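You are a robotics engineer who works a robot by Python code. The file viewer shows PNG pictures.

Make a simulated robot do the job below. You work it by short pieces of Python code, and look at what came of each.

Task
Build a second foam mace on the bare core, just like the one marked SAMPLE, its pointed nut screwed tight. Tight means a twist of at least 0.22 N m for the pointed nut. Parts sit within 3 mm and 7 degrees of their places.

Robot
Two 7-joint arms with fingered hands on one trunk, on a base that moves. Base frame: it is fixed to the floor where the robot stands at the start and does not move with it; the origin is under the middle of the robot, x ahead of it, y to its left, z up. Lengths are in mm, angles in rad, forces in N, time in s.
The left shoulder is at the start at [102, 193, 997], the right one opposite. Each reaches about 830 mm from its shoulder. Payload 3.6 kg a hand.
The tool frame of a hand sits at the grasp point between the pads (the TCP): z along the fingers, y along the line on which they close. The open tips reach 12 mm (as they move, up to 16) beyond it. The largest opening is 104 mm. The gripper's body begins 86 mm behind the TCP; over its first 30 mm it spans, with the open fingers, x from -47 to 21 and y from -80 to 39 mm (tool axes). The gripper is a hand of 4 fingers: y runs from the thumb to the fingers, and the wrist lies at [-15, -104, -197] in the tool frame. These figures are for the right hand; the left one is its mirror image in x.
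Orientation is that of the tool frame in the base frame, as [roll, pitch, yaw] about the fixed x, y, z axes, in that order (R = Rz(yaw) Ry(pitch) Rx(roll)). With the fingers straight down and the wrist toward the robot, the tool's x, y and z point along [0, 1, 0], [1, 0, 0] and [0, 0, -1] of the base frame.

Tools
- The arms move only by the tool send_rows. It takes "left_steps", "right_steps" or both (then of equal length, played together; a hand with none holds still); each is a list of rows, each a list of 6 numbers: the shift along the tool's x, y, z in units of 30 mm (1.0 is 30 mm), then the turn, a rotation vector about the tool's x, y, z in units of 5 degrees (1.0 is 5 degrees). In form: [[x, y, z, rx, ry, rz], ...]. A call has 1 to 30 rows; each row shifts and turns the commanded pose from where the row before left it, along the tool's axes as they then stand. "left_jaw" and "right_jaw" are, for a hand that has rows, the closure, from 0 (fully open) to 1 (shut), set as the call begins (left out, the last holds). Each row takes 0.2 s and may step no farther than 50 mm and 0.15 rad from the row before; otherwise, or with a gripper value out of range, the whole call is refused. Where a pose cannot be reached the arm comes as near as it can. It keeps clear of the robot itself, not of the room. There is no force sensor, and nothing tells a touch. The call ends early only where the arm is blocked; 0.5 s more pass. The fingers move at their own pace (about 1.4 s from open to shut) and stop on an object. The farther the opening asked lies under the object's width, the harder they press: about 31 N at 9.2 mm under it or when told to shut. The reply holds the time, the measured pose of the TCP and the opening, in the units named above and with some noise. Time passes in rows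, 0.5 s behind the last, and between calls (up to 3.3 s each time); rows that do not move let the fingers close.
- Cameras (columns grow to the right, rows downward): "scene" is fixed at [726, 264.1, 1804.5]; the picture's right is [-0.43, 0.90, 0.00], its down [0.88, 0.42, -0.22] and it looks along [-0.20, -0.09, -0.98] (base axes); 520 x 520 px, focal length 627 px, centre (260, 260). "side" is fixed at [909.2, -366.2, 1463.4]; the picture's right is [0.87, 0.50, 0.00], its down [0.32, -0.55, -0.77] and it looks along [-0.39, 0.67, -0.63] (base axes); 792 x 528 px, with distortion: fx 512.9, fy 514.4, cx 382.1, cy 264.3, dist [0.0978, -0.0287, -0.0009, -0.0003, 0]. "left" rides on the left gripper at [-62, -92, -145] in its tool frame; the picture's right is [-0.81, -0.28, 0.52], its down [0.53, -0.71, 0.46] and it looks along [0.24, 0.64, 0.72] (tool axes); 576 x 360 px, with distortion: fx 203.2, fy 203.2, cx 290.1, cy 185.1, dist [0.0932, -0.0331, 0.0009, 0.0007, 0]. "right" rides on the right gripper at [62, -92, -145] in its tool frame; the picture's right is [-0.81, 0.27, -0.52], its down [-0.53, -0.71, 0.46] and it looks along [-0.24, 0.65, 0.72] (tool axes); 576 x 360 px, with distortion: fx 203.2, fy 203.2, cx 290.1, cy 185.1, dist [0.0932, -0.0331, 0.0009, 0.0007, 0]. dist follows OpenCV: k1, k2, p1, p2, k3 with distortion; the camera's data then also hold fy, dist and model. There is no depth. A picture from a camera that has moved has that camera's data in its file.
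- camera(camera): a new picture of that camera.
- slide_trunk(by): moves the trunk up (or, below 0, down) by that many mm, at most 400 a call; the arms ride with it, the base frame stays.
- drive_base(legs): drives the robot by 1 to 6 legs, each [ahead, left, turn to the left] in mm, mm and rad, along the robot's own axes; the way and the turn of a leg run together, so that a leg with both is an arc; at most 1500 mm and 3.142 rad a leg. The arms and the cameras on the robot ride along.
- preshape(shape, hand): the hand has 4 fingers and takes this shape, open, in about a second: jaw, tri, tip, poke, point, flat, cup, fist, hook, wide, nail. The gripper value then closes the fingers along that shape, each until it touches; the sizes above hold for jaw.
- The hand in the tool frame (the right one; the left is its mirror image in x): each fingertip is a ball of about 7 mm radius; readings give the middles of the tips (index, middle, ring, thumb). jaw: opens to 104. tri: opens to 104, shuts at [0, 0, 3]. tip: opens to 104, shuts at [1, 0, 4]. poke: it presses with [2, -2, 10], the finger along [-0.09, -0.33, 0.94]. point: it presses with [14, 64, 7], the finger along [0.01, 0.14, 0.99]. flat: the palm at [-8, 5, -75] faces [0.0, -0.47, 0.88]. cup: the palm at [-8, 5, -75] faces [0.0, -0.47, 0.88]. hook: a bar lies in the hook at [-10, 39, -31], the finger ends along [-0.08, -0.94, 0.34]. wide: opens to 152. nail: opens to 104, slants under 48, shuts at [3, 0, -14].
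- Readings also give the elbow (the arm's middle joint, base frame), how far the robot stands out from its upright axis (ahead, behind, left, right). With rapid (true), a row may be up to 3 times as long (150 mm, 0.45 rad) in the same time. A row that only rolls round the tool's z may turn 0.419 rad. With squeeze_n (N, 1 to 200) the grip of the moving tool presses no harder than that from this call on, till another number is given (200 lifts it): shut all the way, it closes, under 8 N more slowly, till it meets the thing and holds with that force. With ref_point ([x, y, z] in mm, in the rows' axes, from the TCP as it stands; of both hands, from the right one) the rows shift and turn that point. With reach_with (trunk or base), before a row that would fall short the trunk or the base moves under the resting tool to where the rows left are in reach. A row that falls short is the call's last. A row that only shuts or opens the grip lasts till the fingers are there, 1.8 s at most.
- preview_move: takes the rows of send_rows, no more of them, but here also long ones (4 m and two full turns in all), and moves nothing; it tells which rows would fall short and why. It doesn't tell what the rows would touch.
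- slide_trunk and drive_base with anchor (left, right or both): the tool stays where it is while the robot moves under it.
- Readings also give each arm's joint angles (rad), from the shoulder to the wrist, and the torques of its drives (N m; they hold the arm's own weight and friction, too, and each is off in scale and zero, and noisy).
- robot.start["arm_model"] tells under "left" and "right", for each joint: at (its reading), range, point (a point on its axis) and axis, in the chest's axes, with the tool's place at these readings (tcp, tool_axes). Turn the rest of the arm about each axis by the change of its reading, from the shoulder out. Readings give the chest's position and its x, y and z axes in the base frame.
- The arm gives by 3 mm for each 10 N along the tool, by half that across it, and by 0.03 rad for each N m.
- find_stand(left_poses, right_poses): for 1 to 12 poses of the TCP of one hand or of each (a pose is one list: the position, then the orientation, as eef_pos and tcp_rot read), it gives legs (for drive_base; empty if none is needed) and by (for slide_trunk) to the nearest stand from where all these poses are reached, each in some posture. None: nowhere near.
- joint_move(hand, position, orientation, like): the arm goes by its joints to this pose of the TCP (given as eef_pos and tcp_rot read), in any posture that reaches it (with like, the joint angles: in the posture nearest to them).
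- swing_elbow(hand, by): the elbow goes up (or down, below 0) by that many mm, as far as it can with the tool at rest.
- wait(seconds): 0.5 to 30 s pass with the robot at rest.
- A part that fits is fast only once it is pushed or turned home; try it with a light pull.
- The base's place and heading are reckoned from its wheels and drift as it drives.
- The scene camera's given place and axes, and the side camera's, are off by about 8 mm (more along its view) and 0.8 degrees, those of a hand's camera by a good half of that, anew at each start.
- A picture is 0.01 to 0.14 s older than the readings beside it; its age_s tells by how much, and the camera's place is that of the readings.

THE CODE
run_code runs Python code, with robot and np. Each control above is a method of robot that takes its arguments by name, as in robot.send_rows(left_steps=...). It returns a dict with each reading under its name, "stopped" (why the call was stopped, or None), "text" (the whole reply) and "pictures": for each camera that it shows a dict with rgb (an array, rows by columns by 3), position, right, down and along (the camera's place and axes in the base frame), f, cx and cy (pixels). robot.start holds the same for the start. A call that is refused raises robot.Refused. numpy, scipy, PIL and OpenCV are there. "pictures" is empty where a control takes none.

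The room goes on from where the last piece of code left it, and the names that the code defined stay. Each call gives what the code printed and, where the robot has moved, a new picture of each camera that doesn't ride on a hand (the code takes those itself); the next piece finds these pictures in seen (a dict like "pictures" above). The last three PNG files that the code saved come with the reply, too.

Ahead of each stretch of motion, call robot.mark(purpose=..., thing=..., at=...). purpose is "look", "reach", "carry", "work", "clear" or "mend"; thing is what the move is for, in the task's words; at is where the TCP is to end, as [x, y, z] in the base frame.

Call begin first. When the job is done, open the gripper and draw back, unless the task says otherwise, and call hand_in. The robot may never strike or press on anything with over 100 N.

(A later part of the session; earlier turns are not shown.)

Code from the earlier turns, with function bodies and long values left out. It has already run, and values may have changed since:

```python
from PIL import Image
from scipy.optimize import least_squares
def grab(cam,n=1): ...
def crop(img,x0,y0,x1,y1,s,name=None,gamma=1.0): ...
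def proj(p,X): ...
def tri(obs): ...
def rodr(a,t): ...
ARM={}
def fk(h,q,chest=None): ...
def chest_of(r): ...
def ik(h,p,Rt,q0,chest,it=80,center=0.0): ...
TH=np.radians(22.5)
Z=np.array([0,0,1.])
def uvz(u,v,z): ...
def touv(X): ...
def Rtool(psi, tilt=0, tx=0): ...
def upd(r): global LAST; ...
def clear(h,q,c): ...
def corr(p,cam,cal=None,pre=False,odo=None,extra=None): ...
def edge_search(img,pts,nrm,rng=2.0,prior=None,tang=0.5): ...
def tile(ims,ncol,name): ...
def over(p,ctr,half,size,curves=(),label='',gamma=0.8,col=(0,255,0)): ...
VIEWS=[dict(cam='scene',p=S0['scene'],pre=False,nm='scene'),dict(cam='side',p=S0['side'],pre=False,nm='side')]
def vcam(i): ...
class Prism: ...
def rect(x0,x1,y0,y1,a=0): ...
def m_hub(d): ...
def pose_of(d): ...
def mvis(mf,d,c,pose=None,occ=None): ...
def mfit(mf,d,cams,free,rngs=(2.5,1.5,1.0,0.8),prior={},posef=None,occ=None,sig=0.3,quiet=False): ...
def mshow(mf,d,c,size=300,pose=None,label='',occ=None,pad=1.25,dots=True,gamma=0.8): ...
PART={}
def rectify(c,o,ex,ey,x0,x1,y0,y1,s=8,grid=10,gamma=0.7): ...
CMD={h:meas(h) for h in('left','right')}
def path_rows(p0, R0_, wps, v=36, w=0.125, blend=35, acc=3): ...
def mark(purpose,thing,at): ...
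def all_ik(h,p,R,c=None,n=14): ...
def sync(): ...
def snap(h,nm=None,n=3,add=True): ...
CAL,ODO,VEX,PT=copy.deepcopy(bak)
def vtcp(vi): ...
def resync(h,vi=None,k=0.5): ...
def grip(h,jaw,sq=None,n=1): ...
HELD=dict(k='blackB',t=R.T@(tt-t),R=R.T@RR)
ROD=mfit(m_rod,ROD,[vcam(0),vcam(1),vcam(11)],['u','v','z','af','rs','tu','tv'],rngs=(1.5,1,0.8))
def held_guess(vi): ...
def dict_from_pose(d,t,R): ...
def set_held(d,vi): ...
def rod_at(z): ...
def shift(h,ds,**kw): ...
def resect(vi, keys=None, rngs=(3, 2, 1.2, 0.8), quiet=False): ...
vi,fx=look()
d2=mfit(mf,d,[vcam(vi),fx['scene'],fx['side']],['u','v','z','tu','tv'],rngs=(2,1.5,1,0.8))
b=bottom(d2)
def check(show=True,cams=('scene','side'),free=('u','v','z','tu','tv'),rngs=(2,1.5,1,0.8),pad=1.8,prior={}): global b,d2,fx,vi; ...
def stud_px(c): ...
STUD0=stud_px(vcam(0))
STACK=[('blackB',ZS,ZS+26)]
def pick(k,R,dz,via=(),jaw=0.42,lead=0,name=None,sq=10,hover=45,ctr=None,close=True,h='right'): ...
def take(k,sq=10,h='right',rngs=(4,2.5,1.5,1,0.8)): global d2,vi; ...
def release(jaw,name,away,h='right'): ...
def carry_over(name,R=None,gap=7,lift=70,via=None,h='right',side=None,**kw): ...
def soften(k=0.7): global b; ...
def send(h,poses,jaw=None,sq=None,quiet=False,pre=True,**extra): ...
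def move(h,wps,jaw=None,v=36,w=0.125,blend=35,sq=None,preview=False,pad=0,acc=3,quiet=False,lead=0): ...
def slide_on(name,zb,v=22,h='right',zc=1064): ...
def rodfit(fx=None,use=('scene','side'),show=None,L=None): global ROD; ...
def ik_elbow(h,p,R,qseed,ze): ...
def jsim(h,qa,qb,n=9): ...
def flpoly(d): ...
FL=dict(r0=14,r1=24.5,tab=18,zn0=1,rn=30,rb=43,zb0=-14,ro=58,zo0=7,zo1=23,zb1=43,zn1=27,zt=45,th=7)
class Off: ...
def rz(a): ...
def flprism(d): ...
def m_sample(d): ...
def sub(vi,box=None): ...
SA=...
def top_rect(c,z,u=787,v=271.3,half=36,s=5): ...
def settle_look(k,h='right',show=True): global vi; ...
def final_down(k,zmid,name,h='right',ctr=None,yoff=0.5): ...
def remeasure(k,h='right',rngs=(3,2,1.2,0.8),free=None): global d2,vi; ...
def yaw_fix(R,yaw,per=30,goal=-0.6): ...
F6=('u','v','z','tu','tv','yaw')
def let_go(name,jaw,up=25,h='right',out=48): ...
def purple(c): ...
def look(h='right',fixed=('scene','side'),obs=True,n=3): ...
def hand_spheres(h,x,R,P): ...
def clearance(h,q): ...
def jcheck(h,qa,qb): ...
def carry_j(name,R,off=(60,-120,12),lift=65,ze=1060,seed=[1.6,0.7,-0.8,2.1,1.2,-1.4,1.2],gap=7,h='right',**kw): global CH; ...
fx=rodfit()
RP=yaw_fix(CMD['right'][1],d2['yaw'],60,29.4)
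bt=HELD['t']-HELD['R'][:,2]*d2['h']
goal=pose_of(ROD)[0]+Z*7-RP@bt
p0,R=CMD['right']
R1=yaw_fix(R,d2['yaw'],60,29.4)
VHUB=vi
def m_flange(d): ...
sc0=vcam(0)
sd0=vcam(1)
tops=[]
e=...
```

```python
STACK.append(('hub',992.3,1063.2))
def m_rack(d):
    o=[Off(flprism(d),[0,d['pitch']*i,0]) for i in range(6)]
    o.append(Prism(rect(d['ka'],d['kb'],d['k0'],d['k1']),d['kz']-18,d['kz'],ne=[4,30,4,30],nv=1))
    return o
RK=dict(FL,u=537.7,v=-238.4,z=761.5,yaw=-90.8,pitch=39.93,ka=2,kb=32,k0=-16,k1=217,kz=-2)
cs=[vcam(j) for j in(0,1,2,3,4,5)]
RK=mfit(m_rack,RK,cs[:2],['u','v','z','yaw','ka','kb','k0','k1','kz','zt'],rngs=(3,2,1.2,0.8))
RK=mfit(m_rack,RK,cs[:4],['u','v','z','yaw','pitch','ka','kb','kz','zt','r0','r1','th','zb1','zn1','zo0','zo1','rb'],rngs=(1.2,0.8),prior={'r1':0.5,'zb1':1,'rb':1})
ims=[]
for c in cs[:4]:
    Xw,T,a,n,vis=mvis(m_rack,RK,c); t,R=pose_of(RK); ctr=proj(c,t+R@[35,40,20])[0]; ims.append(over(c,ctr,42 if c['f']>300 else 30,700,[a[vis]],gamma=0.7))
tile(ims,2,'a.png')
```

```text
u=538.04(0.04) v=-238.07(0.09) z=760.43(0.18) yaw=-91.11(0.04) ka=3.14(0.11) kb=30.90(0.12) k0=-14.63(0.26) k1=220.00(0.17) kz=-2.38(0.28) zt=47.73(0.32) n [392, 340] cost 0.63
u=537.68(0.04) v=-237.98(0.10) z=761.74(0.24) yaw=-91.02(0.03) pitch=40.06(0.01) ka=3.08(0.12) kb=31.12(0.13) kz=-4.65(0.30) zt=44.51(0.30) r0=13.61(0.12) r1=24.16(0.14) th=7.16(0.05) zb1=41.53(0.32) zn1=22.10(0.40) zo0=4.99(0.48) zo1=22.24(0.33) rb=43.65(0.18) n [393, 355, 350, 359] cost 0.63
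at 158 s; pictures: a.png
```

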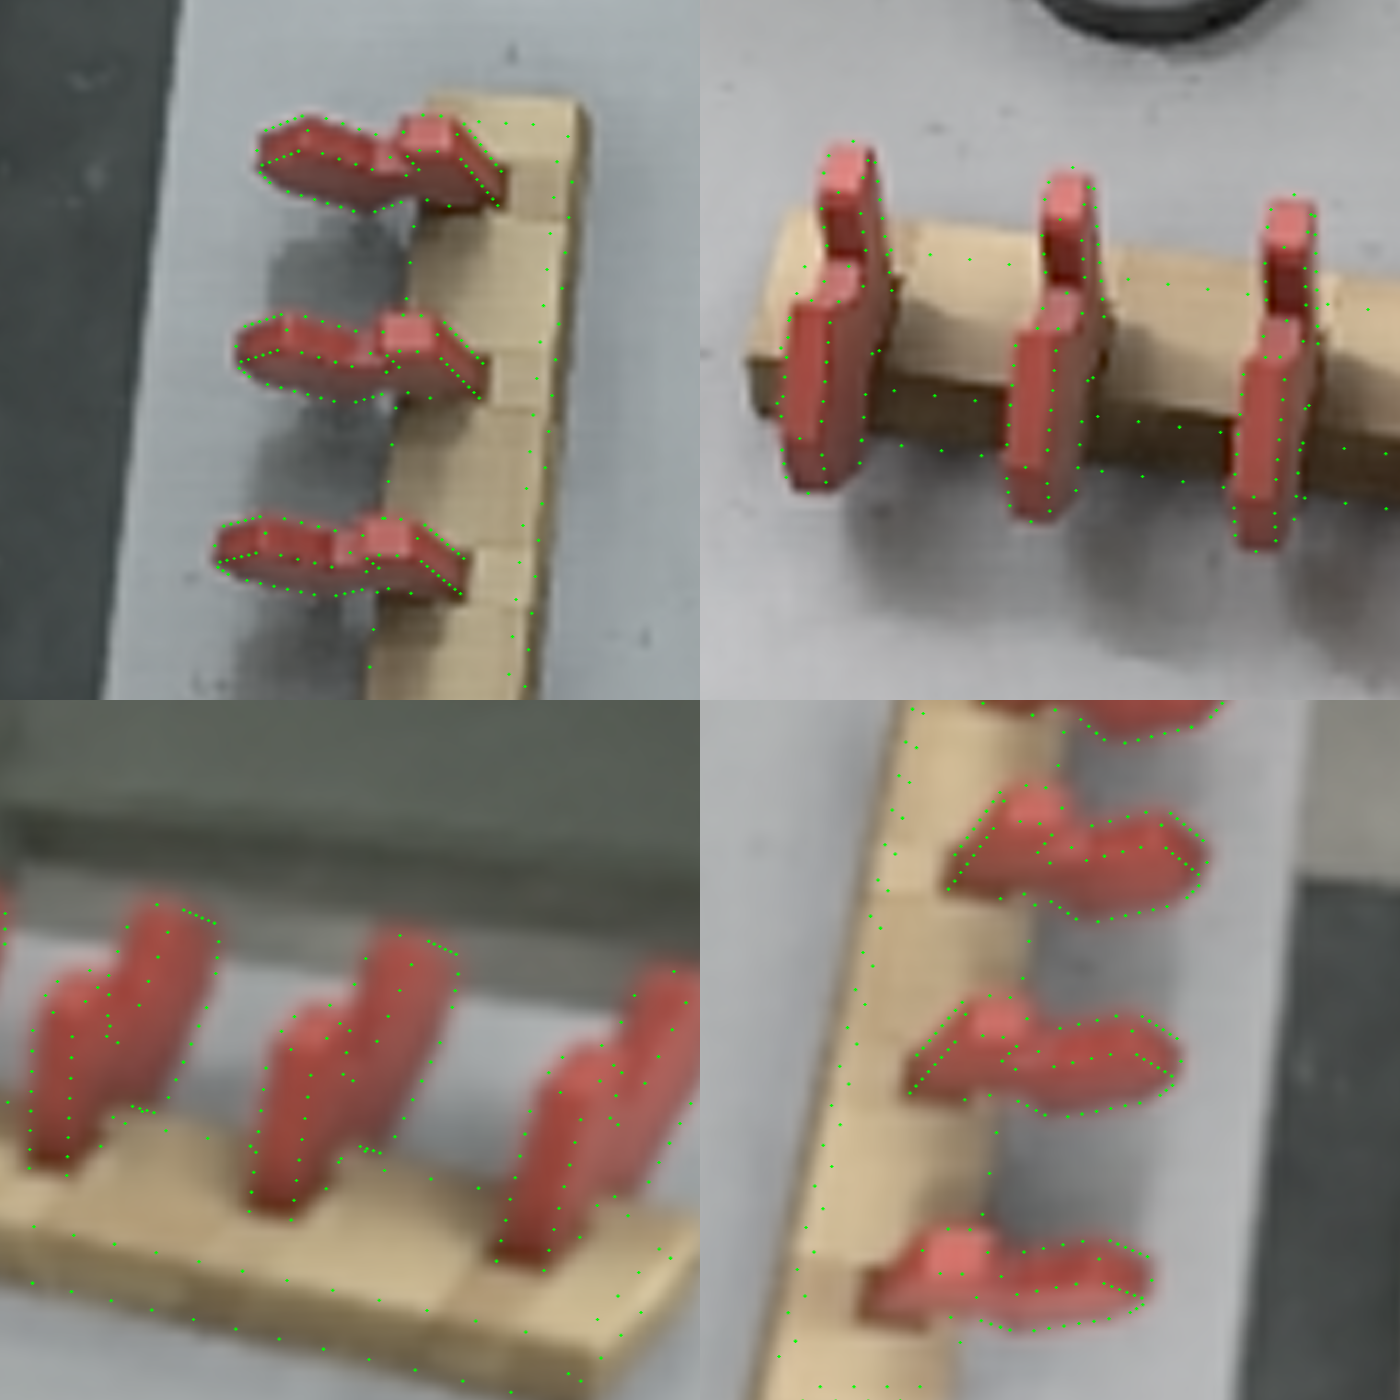

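```python
for k in('r0','r1','th','zt','rb','zb1','zo0','zo1'): FL[k]=RK[k]
FL['zn1']=24
CH=chest_of(LAST)
HUBZ=1018.2; AX=rod_at(1018)*[1,1,0]
def rack_pose(i): t,R=pose_of(RK); return t+R@[0,RK['pitch']*i,0],R
def slot_pose(phi): return AX+Z*HUBZ,rodr(Z,TH+np.radians(phi))
def grasp_in_flange(flip,lean,gr=43,gz=25):
    # tool frame in the flange frame (x out, y across, z up); lean>0: the hand leans outward
    y=np.array([0,-1. if flip else 1.,0]); z=np.array([-np.sin(np.radians(lean)),0,-np.cos(np.radians(lean))]); R=np.stack([np.cross(y,z),y,z],1)
    return np.array([gr,0,gz])-R@np.array([0.3,-1.0,3.7]),R
def compose(A,B): return A[0]+A[1]@B[0],A[1]@B[1]
def inv(A): return -A[1].T@A[0],A[1].T
def neg_branch(h,p,R,c,n=16):
    return [(m,q) for m,q in all_ik(h,p,R,c,n)]
CHUP=(CH[0]+rodr(Z,0.472)@np.array([-35,0,105]),rodr(Z,0.472)@rodr([0,1,0],np.radians(17)))
for nm,c in(('now',CH),):
  for lab,A,flip,lean in[('rack0',rack_pose(0),1,15),('rack2',rack_pose(2),1,15),('rack2',rack_pose(2),1,30),(-150,slot_pose(-150),1,15),(-150,slot_pose(-150),1,30),(150,slot_pose(150),1,15),(150,slot_pose(150),1,5),(90,slot_pose(90),1,15),(90,slot_pose(90),1,5),(90,slot_pose(90),0,0),(90,slot_pose(90),0,-15),
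                     ('rack5',rack_pose(5),0,15),('rack3',rack_pose(3),0,15),(30,slot_pose(30),0,15),(30,slot_pose(30),0,0),(-30,slot_pose(-30),0,20),(-90,slot_pose(-90),0,20),(-150,slot_pose(-150),0,0)]:
    p,R=compose(A,grasp_in_flange(flip,lean)); print(lab,'flip' if flip else 'nat',lean)
    for m,q in all_ik('right',p+Z*10,R,c,12)[:3]: P=fk('right',q,c)[2]; print('     %.2f'%m,q.round(2),'elbow',touv(P[3]).round(0),'wrist',touv(P[5]).round(0),'clear %.0f'%clear('right',q,c))
```

```text
rack0 flip 15
     0.44 [ 1.53  1.24 -1.59  1.7  -1.27  1.56  0.39] elbow [ 413. -439. 1129.] wrist [ 640. -320.  995.] clear 501
     0.36 [-0.77  2.2   0.33  1.7  -0.78  1.13  0.12] elbow [ 487. -393. 1229.] wrist [ 640. -320.  995.] clear 473
     0.15 [ 1.95 -0.25  2.13  1.7   1.13  1.41 -1.28] elbow [ 579.  -85. 1152.] wrist [ 640. -320.  995.] clear 342
rack2 flip 15
     0.35 [ 1.65  1.02 -1.66  1.33 -1.21  1.66  0.26] elbow [ 471. -399. 1120.] wrist [ 720. -322.  995.] clear 490
     0.23 [ 1.9  -0.17  2.06  1.33  1.12  1.59 -1.06] elbow [ 583. -111. 1138.] wrist [ 720. -322.  995.] clear 359
     0.21 [-0.93  2.36  0.47  1.33 -0.64  1.3  -0.01] elbow [ 525. -355. 1206.] wrist [ 720. -322.  995.] clear 461
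rack2 flip 30
     0.33 [ 1.6   1.03 -1.63  1.17 -1.04  1.68 -0.04] elbow [ 464. -402. 1112.] wrist [ 719. -371.  978.] clear 491
     0.27 [ 1.88 -0.    2.11  1.17  1.14  1.74 -1.2 ] elbow [ 585. -163. 1129.] wrist [ 719. -372.  978.] clear 388
     0.20 [ 1.82 -0.03  2.01  1.17 -1.91 -1.81  1.91] elbow [ 582. -155. 1114.] wrist [ 719. -371.  978.] clear 388
-150 flip 15
     0.43 [ 2.19  0.64 -1.55  2.08 -1.21  0.94  2.42] elbow [ 554. -305. 1236.] wrist [ 597.  -19. 1251.] clear 302
     0.43 [ 1.81  0.56 -1.12  2.08  1.71 -1.28 -0.62] elbow [ 563. -285. 1144.] wrist [ 597.  -19. 1251.] clear 302
     0.04 [-0.73  2.52  1.34  2.08  2.1  -0.77 -0.81] elbow [ 543. -300. 1286.] wrist [ 596.  -18. 1250.] clear 302
-150 flip 30
     0.23 [ 1.68  0.63 -1.03  2.28  1.46 -1.2  -0.62] elbow [ 546. -307. 1115.] wrist [ 553.  -44. 1235.] clear 273
     0.23 [ 1.85  0.7  -1.21  2.28 -1.63  1.04  2.53] elbow [ 546. -322. 1156.] wrist [ 553.  -44. 1235.] clear 273
     0.12 [-0.62  2.45  1.2   2.28  1.75 -0.5  -0.64] elbow [ 523. -322. 1303.] wrist [ 553.  -43. 1234.] clear 273
150 flip 15
     0.28 [ 2.18  0.33 -1.48  2.23  1.1  -1.4   0.91] elbow [ 583. -213. 1240.] wrist [ 493.   62. 1251.] clear 202
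     0.28 [ 2.32  0.34 -1.6   2.23 -2.    1.27 -2.18] elbow [ 575. -215. 1276.] wrist [ 493.   62. 1251.] clear 202
150 flip 5
     0.32 [ 2.1   0.41 -1.41  2.19  1.2  -1.31  0.84] elbow [ 581. -237. 1216.] wrist [ 523.   44. 1255.] clear 227
90 flip 15
     0.31 [ 2.47 -0.08 -1.75  1.76  1.41 -1.7   1.78] elbow [ 554.  -87. 1318.] wrist [ 511.  191. 1251.] clear 228
90 flip 5
     0.37 [ 2.42  0.04 -1.69  1.89  1.32 -1.64  1.88] elbow [ 567. -123. 1306.] wrist [ 511.  156. 1255.] clear 229
90 nat 0
     0.21 [ 2.25 -0.09 -1.72  1.   -0.7   1.8   1.21] elbow [ 574.  -82. 1253.] wrist [ 718.  169. 1254.] clear 298
     0.10 [ 2.11 -0.09 -1.47  1.    2.22 -1.9  -1.82] elbow [ 580.  -83. 1219.] wrist [ 718.  169. 1254.] clear 314
90 nat -15
     0.39 [ 2.18  0.1  -1.61  1.22 -0.73  1.62  1.14] elbow [ 587. -141. 1238.] wrist [ 718.  117. 1251.] clear 338
     0.25 [ 2.01  0.08 -1.33  1.23  2.18 -1.76 -1.88] elbow [ 590. -136. 1192.] wrist [ 718.  117. 1251.] clear 352
rack5 nat 15
     0.86 [ 1.56  1.28 -1.67  1.65  1.04 -0.39  0.88] elbow [ 403. -445. 1136.] wrist [ 633. -349.  987.] clear 502
     0.86 [ 0.56  0.88 -0.15  1.65  0.94 -0.93  0.32] elbow [ 347. -395.  993.] wrist [ 633. -349.  987.] clear 457
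     0.68 [ 0.62  0.37  0.34  1.65  0.65 -1.33 -0.1 ] elbow [ 362. -279.  912.] wrist [ 633. -349.  987.] clear 379
rack3 nat 15
     0.58 [ 0.86  1.46 -1.03  1.93  0.72 -0.41  1.11] elbow [ 339. -466. 1142.] wrist [ 552. -348.  987.] clear 495
     0.58 [ 0.41  1.4  -0.52  1.93  0.8  -0.48  0.95] elbow [ 324. -465. 1121.] wrist [ 552. -348.  987.] clear 492
     0.46 [-0.7   1.81  0.33  1.93  0.17 -0.28  1.87] elbow [ 388. -456. 1199.] wrist [ 552. -348.  987.] clear 495
30 nat 15
     0.53 [ 2.17  0.15 -1.64  1.1  -0.74  1.47  2.14] elbow [ 588. -156. 1234.] wrist [ 761.   76. 1243.] clear 350
     0.36 [ 1.97  0.12 -1.26  1.1   2.06 -1.65 -0.87] elbow [ 591. -149. 1180.] wrist [ 761.   76. 1243.] clear 368
30 nat 0
     0.71 [ 2.16  0.31 -1.56  1.43 -0.94  1.25  2.18] elbow [ 586. -207. 1231.] wrist [ 717.   51. 1254.] clear 366
     0.54 [ 1.92  0.27 -1.21  1.43  1.91 -1.46 -0.85] elbow [ 589. -195. 1169.] wrist [ 717.   51. 1254.] clear 377
-30 nat 20
     0.69 [ 1.81  0.59 -1.14  1.82  1.62 -1.21  0.32] elbow [ 560. -292. 1143.] wrist [ 672.  -42. 1237.] clear 378
     0.15 [ 2.76  0.4  -2.41  1.82 -0.21  0.45  2.67] elbow [ 519. -246. 1373.] wrist [ 672.  -42. 1237.] clear 334
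-90 nat 20
     0.14 [ 2.1   0.62 -1.46  2.37  1.01 -1.52  1.95] elbow [ 559. -300. 1213.] wrist [ 511.  -15. 1237.] clear 227
     0.03 [-0.73  2.54  1.36  2.37  1.07 -1.28  2.07] elbow [ 544. -296. 1288.] wrist [ 512.  -14. 1235.] clear 229
     0.03 [-0.7   2.54  1.34  2.37 -2.06  1.26 -1.04] elbow [ 541. -297. 1295.] wrist [ 511.  -15. 1237.] clear 227
-150 nat 0
     0.19 [ 2.65 -0.06 -1.89  1.83  1.92 -1.74  2.81] elbow [ 531.  -96. 1363.] wrist [ 512.  171. 1254.] clear 213
at 158 s; pictures: none, as the robot has not moved
```

```python
def tool_at(A,G): return compose(A,G)
G=grasp_in_flange(0,25,43,24); pg,Rg=tool_at(rack_pose(5),G)
vi=VHUB
via=let_go('blue hub',0.26,up=8,out=62)
mark('reach','red flange',pg)
mid=(uvz(680,-40,985),Rtool(15,28))
move('right',via+[mid],blend=40)
move('right',[(pg+Z*75,Rg),(pg+Z*30,Rg)],jaw=0.80,blend=40)
p=snap('right'); vi=len(VIEWS)-1
fx={c:corr(grab(c,6),c) for c in('scene','side')}; rodfit(fx)
crop(p['rgb'],150,110,420,340,4.2,'b.png',0.7)
dH=dict(PART['hub'][1],u=614.4,v=111,z=1063.2,yaw=29,tu=0.12,tv=0)
dH=mfit(m_hub,dH,[fx['scene'],fx['side']],['u','v','z','yaw'],rngs=(2,1.2,0.8))
tile([mshow(m_hub,dH,c,500,pad=1.3,gamma=0.6) for c in fx.values()],2,'a.png')
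```

```text
right t=159.3 uvz [ 615.3  110.1 1011.3] err [ 1.6 -0.3 -0.9] [-0.04  0.18  0.16] open 79.5 tips [-0.3, 46.3, 4.0] [0.2, -48.1, 3.7] 
   q [ 1.83  0.7  -1.42  2.23  0.99 -1.02  1.46] elbow [ 544. -322. 1145.] chest z 1199.7
{"right joints allow a turn about the tool's z of": [2.269, -3.665]}
right t=161.2 uvz [683.  -39.1 984.4] err [ 3.   0.9 -0.6] [-0.02  0.13  0.28] open 79.6 tips [-0.3, 46.3, 4.0] [0.2, -48.1, 3.7] 
   q [ 1.78  1.11 -1.4   2.17  1.16 -0.84  1.13] elbow [ 456. -416. 1154.] chest z 1197.6
{"right joints allow a turn about the tool's z of": [0.0, 0.0]}
right t=164.0 uvz [ 739.6 -287.7  820.9] err [ 1.4 -1.3  1.9] [-0.08 -0.03  0.  ] open 20.2 tips [-0.1, 17.3, 5.1] [0.3, -19.0, 3.1] 
   q [ 1.5   1.32 -1.57  1.6   1.63 -0.31  0.38] elbow [ 392. -449. 1135.] chest z 1199.8
stud [ 0.099 -0.077]
rod {'u': np.float64(614.42), 'v': np.float64(110.97), 'z': np.float64(1093.87), 'tu': np.float64(0.11), 'tv': np.float64(0.01)}
u=613.94(0.05) v=111.14(0.06) z=1062.17(0.09) yaw=28.87(0.22) n [180, 175] cost 0.58
at 164 s; pictures: scene, side, b.png, a.png
```

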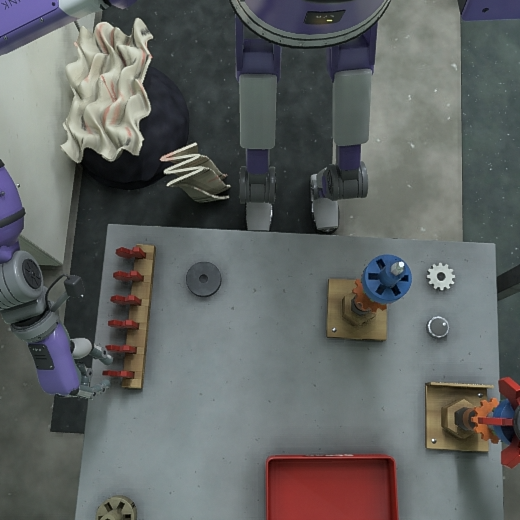

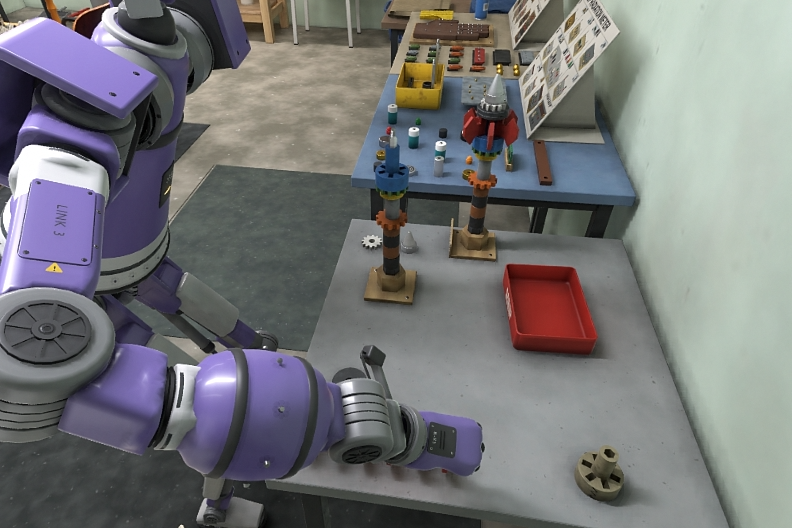

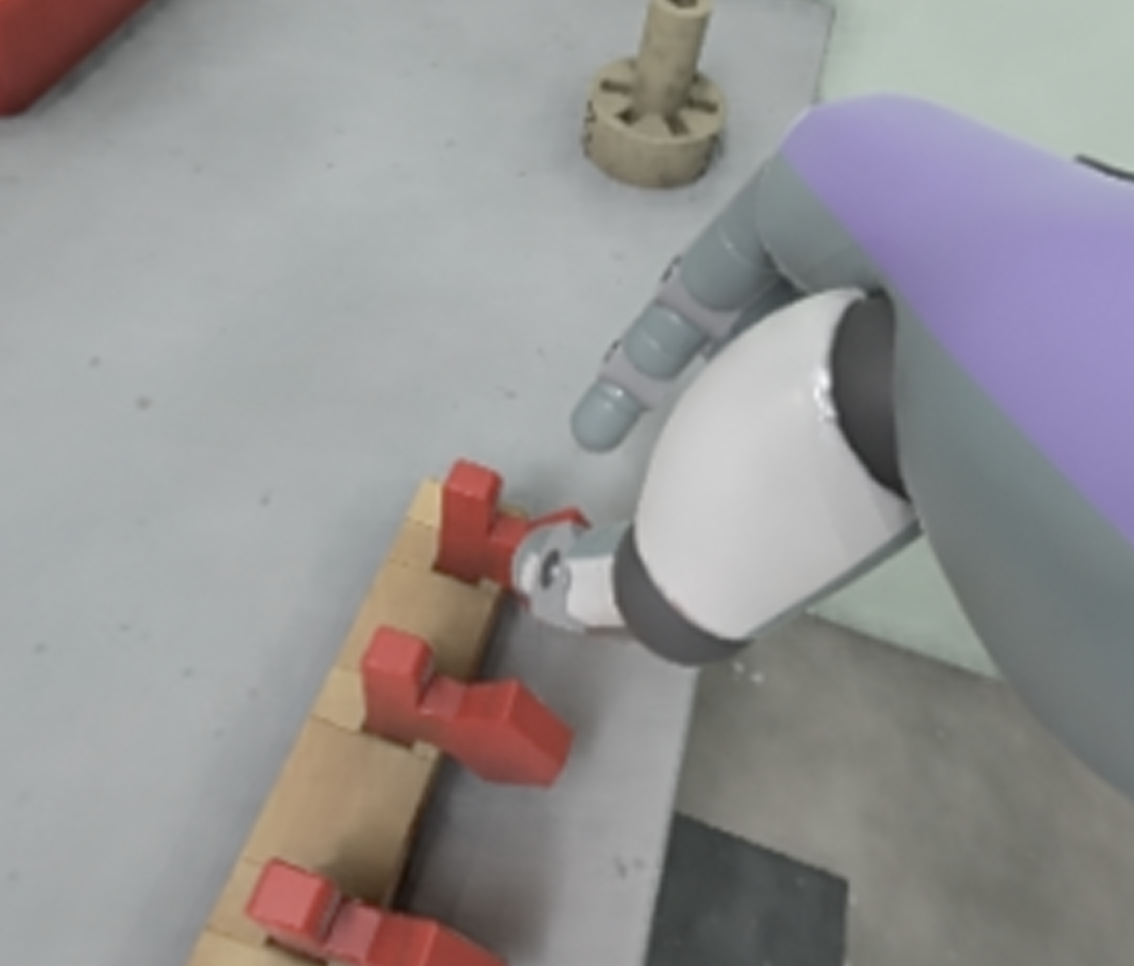

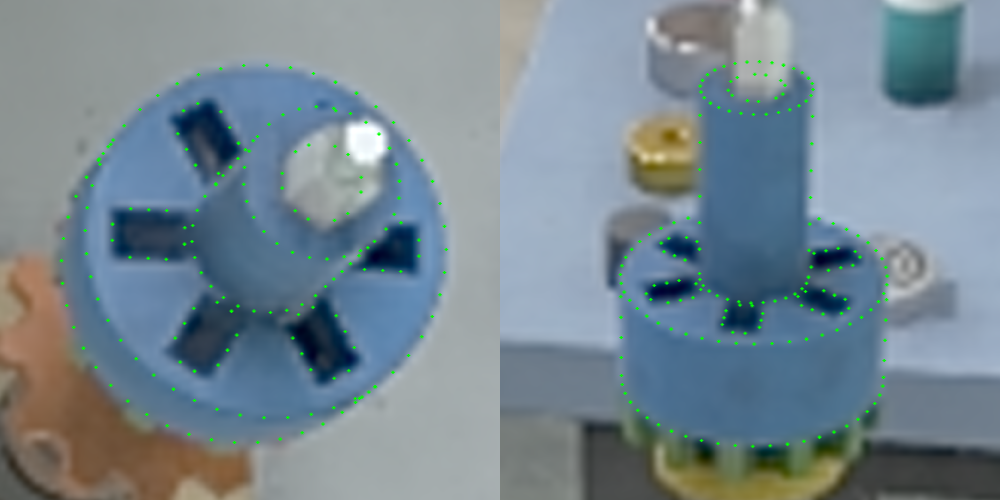

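```python
VR=vi
def resect_model(vi,items,rngs=(3,2,1.2,0.8),sig=0.3,sd=(1,1,1,1.3,1.3,1.3),quiet=False):
    # items: list of (mf,d) of known pose; fits this picture's pose correction
    v=VIEWS[vi]; x=VEX.get(vi,np.zeros(6)).copy()
    for rg in rngs:
        c=corr(v['p'],v['cam'],extra=x); D=[]
        for mf,d in items:
            Xw,T,a,n,vis=mvis(mf,d,c); vis&=np.isfinite(a).all(1); Xw,a,n=Xw[vis],a[vis],n[vis]
            if not len(a): continue
            o,s=edge_search(c['rgb'].astype(np.float32),a,n,rg); w=np.minimum(s/10,1); k=w>0.15; D.append((Xw[k],a[k]+n[k]*o[k,None],n[k],w[k]))
        X,tg,n,w=[np.concatenate([d[i] for d in D]) for i in range(4)]
        def f(y):
            q=((proj(corr(v['p'],v['cam'],extra=y),X)-tg)*n).sum(1)/sig
            return np.r_[0.5*w*np.sign(q)*np.sqrt(np.log1p(q*q)),y/np.array(sd)]
        x=least_squares(f,x,max_nfev=10).x
    VEX[vi]=x
    if not quiet: print('  resect',x.round(2),len(X))
RK.update({k:FL[k] for k in FL})
RK.update(ka=2,kb=30,kz=-2)
resect_model(VR,[(m_rack,RK)])
c=vcam(VR); ims=[]
for i in(5,4,3):
    t,R=rack_pose(i); ims.append(rectify(c,t-R[:,1]*3.58,R[:,0],Z,5,65,-22,55,9,5,0.7))
tile(ims,3,'a.png')
Xw,T,a,n,vis=mvis(m_rack,RK,c); Image.fromarray(over(c,np.array([245,280.]),75,1050,[a[vis]],gamma=0.7)).save('b.png')
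```

```text
resect [-1.13  0.18  0.26 -0.32 -0.49  0.3 ] 129
at 164 s; pictures: a.png, b.png
```

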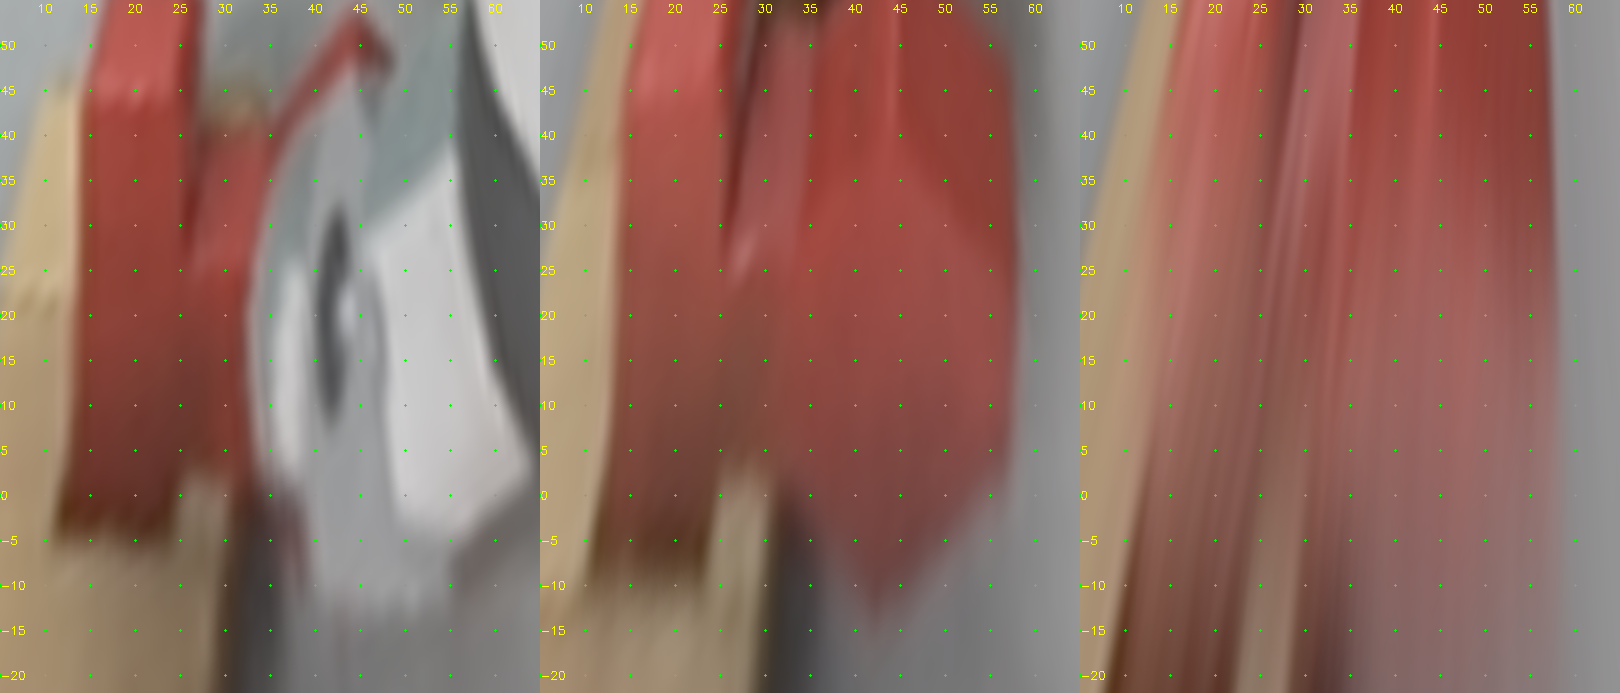

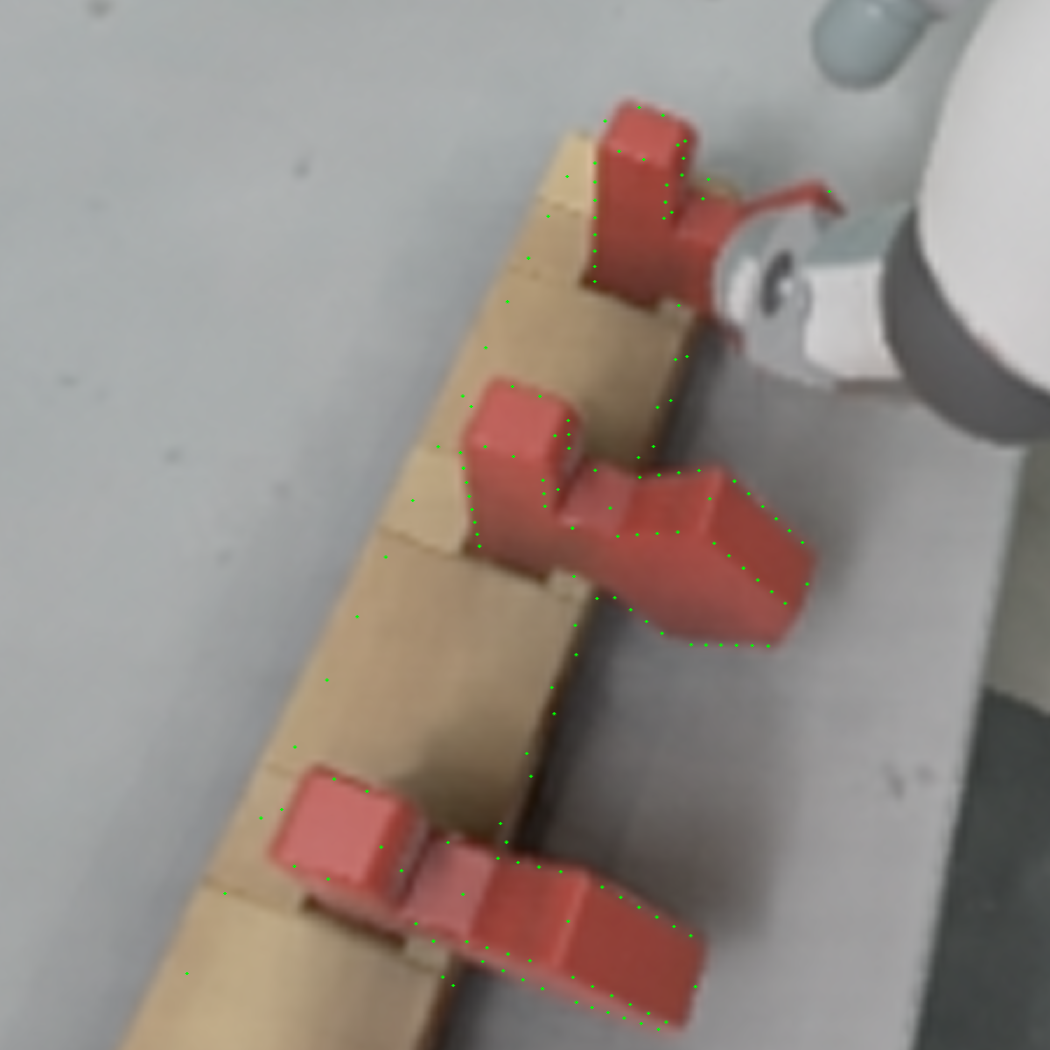

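```python
def m_rack(d):
    Rl=rodr([0,1,0],np.radians(d.get('lean',0))); pv=np.array([19,0,-8.]); o=[]
    for i in d.get('_have',range(6)): o.append(Off(flprism(d),np.array([0,d['pitch']*i,0])+pv-Rl@pv,Rl))
    o.append(Prism(rect(d['ka'],d['kb'],d['k0'],d['k1']),d['kz']-20,d['kz'],ne=[4,30,4,30],nv=0,ends=(0,1)))
    return o
RK.update(lean=2,v=-236.8,ka=2.5,kb=31.5,kz=-1.5,k0=-19,rn=32)
RK=mfit(m_rack,RK,[vcam(j) for j in(0,1,VR,3)],['u','v','z','lean','ka','kb','kz','k0','k1','r0','r1','th','zb1','zn1','zo0','zo1','rb','ro','rn','zb0'],rngs=(1.5,1,0.8),prior={'r1':0.5,'zb1':1,'rb':1,'v':1,'z':1,'zb0':1})
resect_model(VR,[(m_rack,RK)],rngs=(1.2,0.8))
for k in FL: FL[k]=RK[k]
def rack_pose(i):
    t,R=pose_of(RK); Rl=rodr([0,1,0],np.radians(RK['lean'])); pv=np.array([19,0,-8.]); return t+R@(np.array([0,RK['pitch']*i,0])+pv-Rl@pv),R@Rl
def grasp_in_flange(flip,lean,gr=44,gz=24):
    y=np.array([0,-1. if flip else 1.,0]); z=np.array([-np.sin(np.radians(lean)),0,-np.cos(np.radians(lean))]); R=np.stack([np.cross(y,z),y,z],1)
    return np.array([gr,0,gz])-R@np.array([0.2,-1.4,3.9]),R
def take_flange(i,G,sq=14,h='right'):
    global vi,d2
    resync(h,vi); pg,Rg=compose(rack_pose(i),G); mark('reach','red flange',pg)
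    move(h,[(pg+Z*14,Rg),(pg,Rg)],v=12,blend=5,acc=2)
    grip(h,1.0,sq)
    p=snap(h); vi=len(VIEWS)-1; RK['_have']=[j for j in RK.get('_have',range(6)) if j!=i]
    resect_model(vi,[(m_rack,RK)])
    d=dict_from_pose(FL,*rack_pose(i)); d['h']=FL['tab']; PART['flange']=[m_flange,d]
    d2=mfit(m_flange,d,[vcam(vi)],['u','v','tu','tv','yaw'],rngs=(2.5,1.5,1,0.8),prior=dict(tu=2,tv=2,yaw=2))
    HELD.update(k='flange',t=np.zeros(3)); set_held(d2,vi); resync(h,vi)
    t,R=vtcp(vi); A=inv(pose_of(d2)); print('tips in flange',[(A[0]+A[1]@(t+R@x)).round(1) for x in p['tips'][[0,3]]])
    tile([mshow(m_flange,d2,vcam(vi),700,pad=1.7,gamma=0.6)],1,'b.png')
G=grasp_in_flange(0,23); vi=VR
take_flange(5,G)
```

```text
u=537.70(0.02) v=-237.27(0.43) z=762.31(0.20) lean=2.36(0.18) ka=0.15(0.43) kb=30.92(0.43) kz=-0.64(0.24) k0=-19.30(0.20) k1=220.10(0.19) r0=12.81(0.42) r1=24.40(0.41) th=7.34(0.04) zb1=40.91(0.32) zn1=24.72(0.34) zo0=4.52(0.42) zo1=22.98(0.33) rb=43.14(0.42) ro=57.59(0.42) rn=33.26(0.44) zb0=-13.85(0.46) n [405, 340, 134, 371] cost 0.52
  resect [-1.07  0.25  0.11  0.02 -0.4   0.08] 139
{"right joints allow a turn about the tool's z of": [0.0, 0.0]}
right t=165.1 uvz [ 740.7 -288.2  788.4] err [ 2.2 -0.2 -0.3] [-0.03 -0.03  0.06] open 20.2 tips [-0.1, 17.3, 5.1] [0.3, -19.0, 3.1] 
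   q [ 1.41  1.26 -1.55  1.51  1.76 -0.25  0.22] elbow [ 400. -445. 1120.] chest z 1199.8
right t=166.6 uvz [ 740.8 -288.2  788.4] err [ 2.3 -0.2 -0.3] [ 0.02 -0.03 -0.05] open 3.9 tips [1.8, 7.9, 3.8] [-0.5, -10.3, 2.3] 
   q [ 1.41  1.26 -1.55  1.51  1.75 -0.25  0.23] elbow [ 400. -445. 1120.] chest z 1199.8
  resect [-0.3   0.11  0.17 -0.22  0.02 -0.03] 120
u=737.68(0.42) v=-240.48(0.19) tu=2.49(0.32) tv=-1.25(0.46) yaw=-87.67(0.50) n [44] cost 0.56
in hand [32.09 -2.39 42.94] was [0. 0. 0.]
tips in flange [array([43.6,  8.2, 24.2]), array([ 45.2, -10.1,  25.1])]
at 167 s; pictures: scene, side, b.png
```

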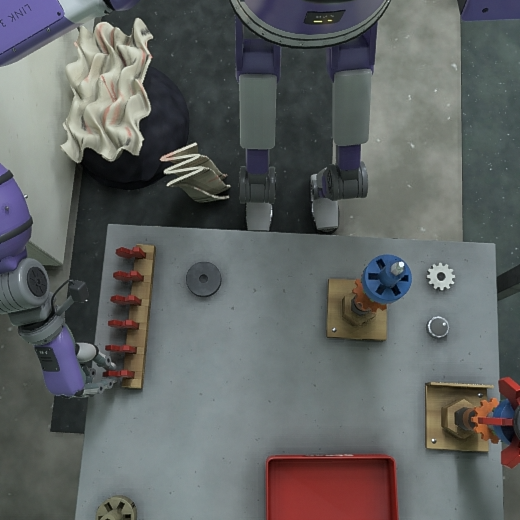

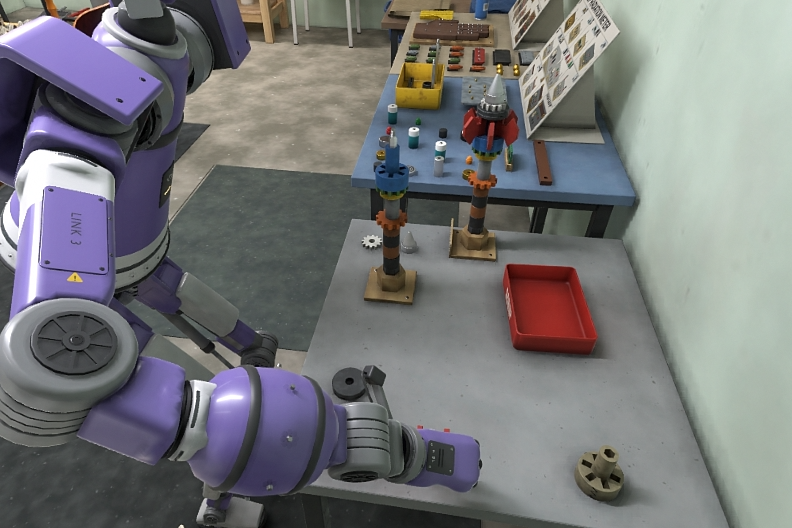

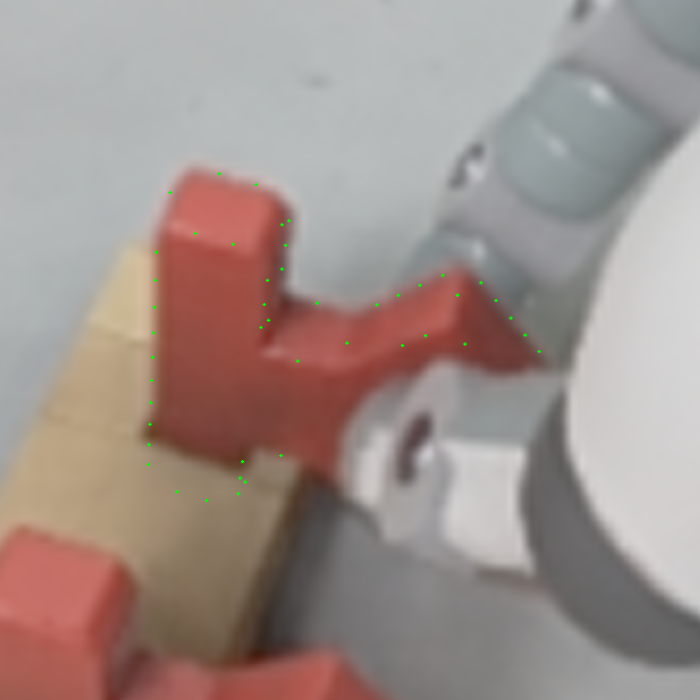

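```python
def simulate(h,poses,q=None,verbose=True):
    q=np.array(LAST[h+'_joint angles']) if q is None else q; mn=9; cl=[]; worst=0
    for p,R in poses:
        q,e,a=ik(h,p,R,q,CH,it=12); m=ARM[h]; mn=min(mn,np.minimum(q-m['rng'][:,0],m['rng'][:,1]-q).min()); cl.append(clearance(h,q)); worst=max(worst,e)
    P=fk(h,q,CH)[2]
    if verbose: print('end q',q.round(2),'elbow',touv(P[3]).round(0),'min margin %.2f'%mn,'err %.1f'%worst,'torso %.0f'%clear(h,q,CH),'clear',np.min(cl,0).round(0))
    return q
def slot_pose(phi):
    t,R=pose_of(dH); return t-R[:,2]*dH['hs'],R@rz(phi-30)
def flange_goal(phi,dr,dz):
    A=compose(slot_pose(phi),(np.array([dr,0,dz]),np.eye(3))); return compose(A,inv((HELD['t'],HELD['R'])))
CH=chest_of(LAST); p0,Rc=CMD['right']; up=pose_of(d2)[1][:,2]
gp=flange_goal(-30,5,30); wp=flange_goal(-30,95,45)
wps=[(p0+up*70,Rc),wp,gp]
poses=path_rows(p0,Rc,wps,blend=50); print(len(poses)); simulate('right',poses); move('right',wps,preview=True,blend=50);
```

```text
18
end q [ 2.04  0.65 -1.39  1.81  1.78 -1.04  0.38] elbow [ 556. -308. 1198.] min margin 0.70 err 0.0 torso 377 clear [-12. 116.  27.]
18 rows; every row is in reach
at 167 s; pictures: scene, side
```

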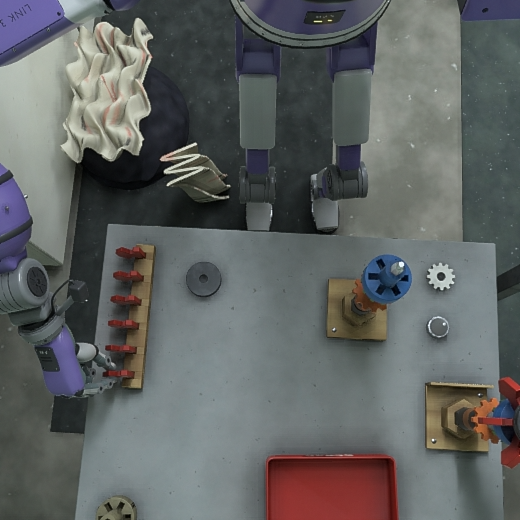

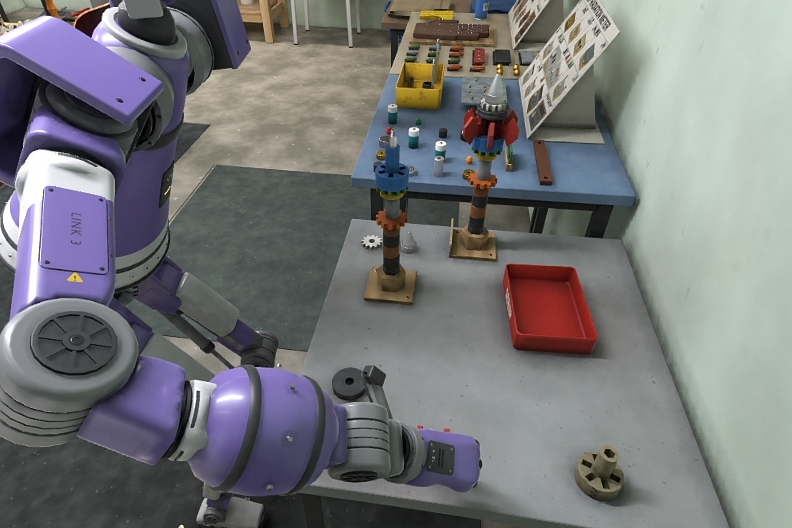

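```python
def carry_flange(phi,dr=5,dz=30,via=(),h='right',out=(95,45)):
    p0,Rc=CMD[h]; up=pose_of(d2)[1][:,2]
    gp=flange_goal(phi,dr,dz); wp=flange_goal(phi,*out); mark('carry','red flange',flange_goal(phi,0,0)[0])
    poses=path_rows(p0,Rc,[(p0+up*80,Rc)]+list(via)+[wp,gp],blend=50,acc=4); send(h,poses)
carry_flange(-30)
vi,fx=look(n=4); VF=vi
mf,d=held_guess(vi)
tile([mshow(mf,d,c,560,pad=1.9,gamma=0.6,dots=False) for c in(vcam(vi),fx['scene'],fx['side'])]+[mshow(mf,d,c,560,pad=1.9,gamma=0.6) for c in(vcam(vi),fx['scene'],fx['side'])],3,'a.png')
```

```text
{"right joints allow a turn about the tool's z of": [2.967, -1.92]}
right t=170.9 uvz [ 659.9   83.2 1074.8] err [ 2.  -1.5  0.7] [ 0.11 -0.05 -0.2 ] open 3.7 tips [0.9, 7.3, 4.2] [-0.5, -10.3, 2.3] 
   q [ 2.04  0.66 -1.39  1.81  1.78 -1.03  0.38] elbow [ 556. -310. 1200.] chest z 1199.8
at 171 s; pictures: scene, side, a.png
```

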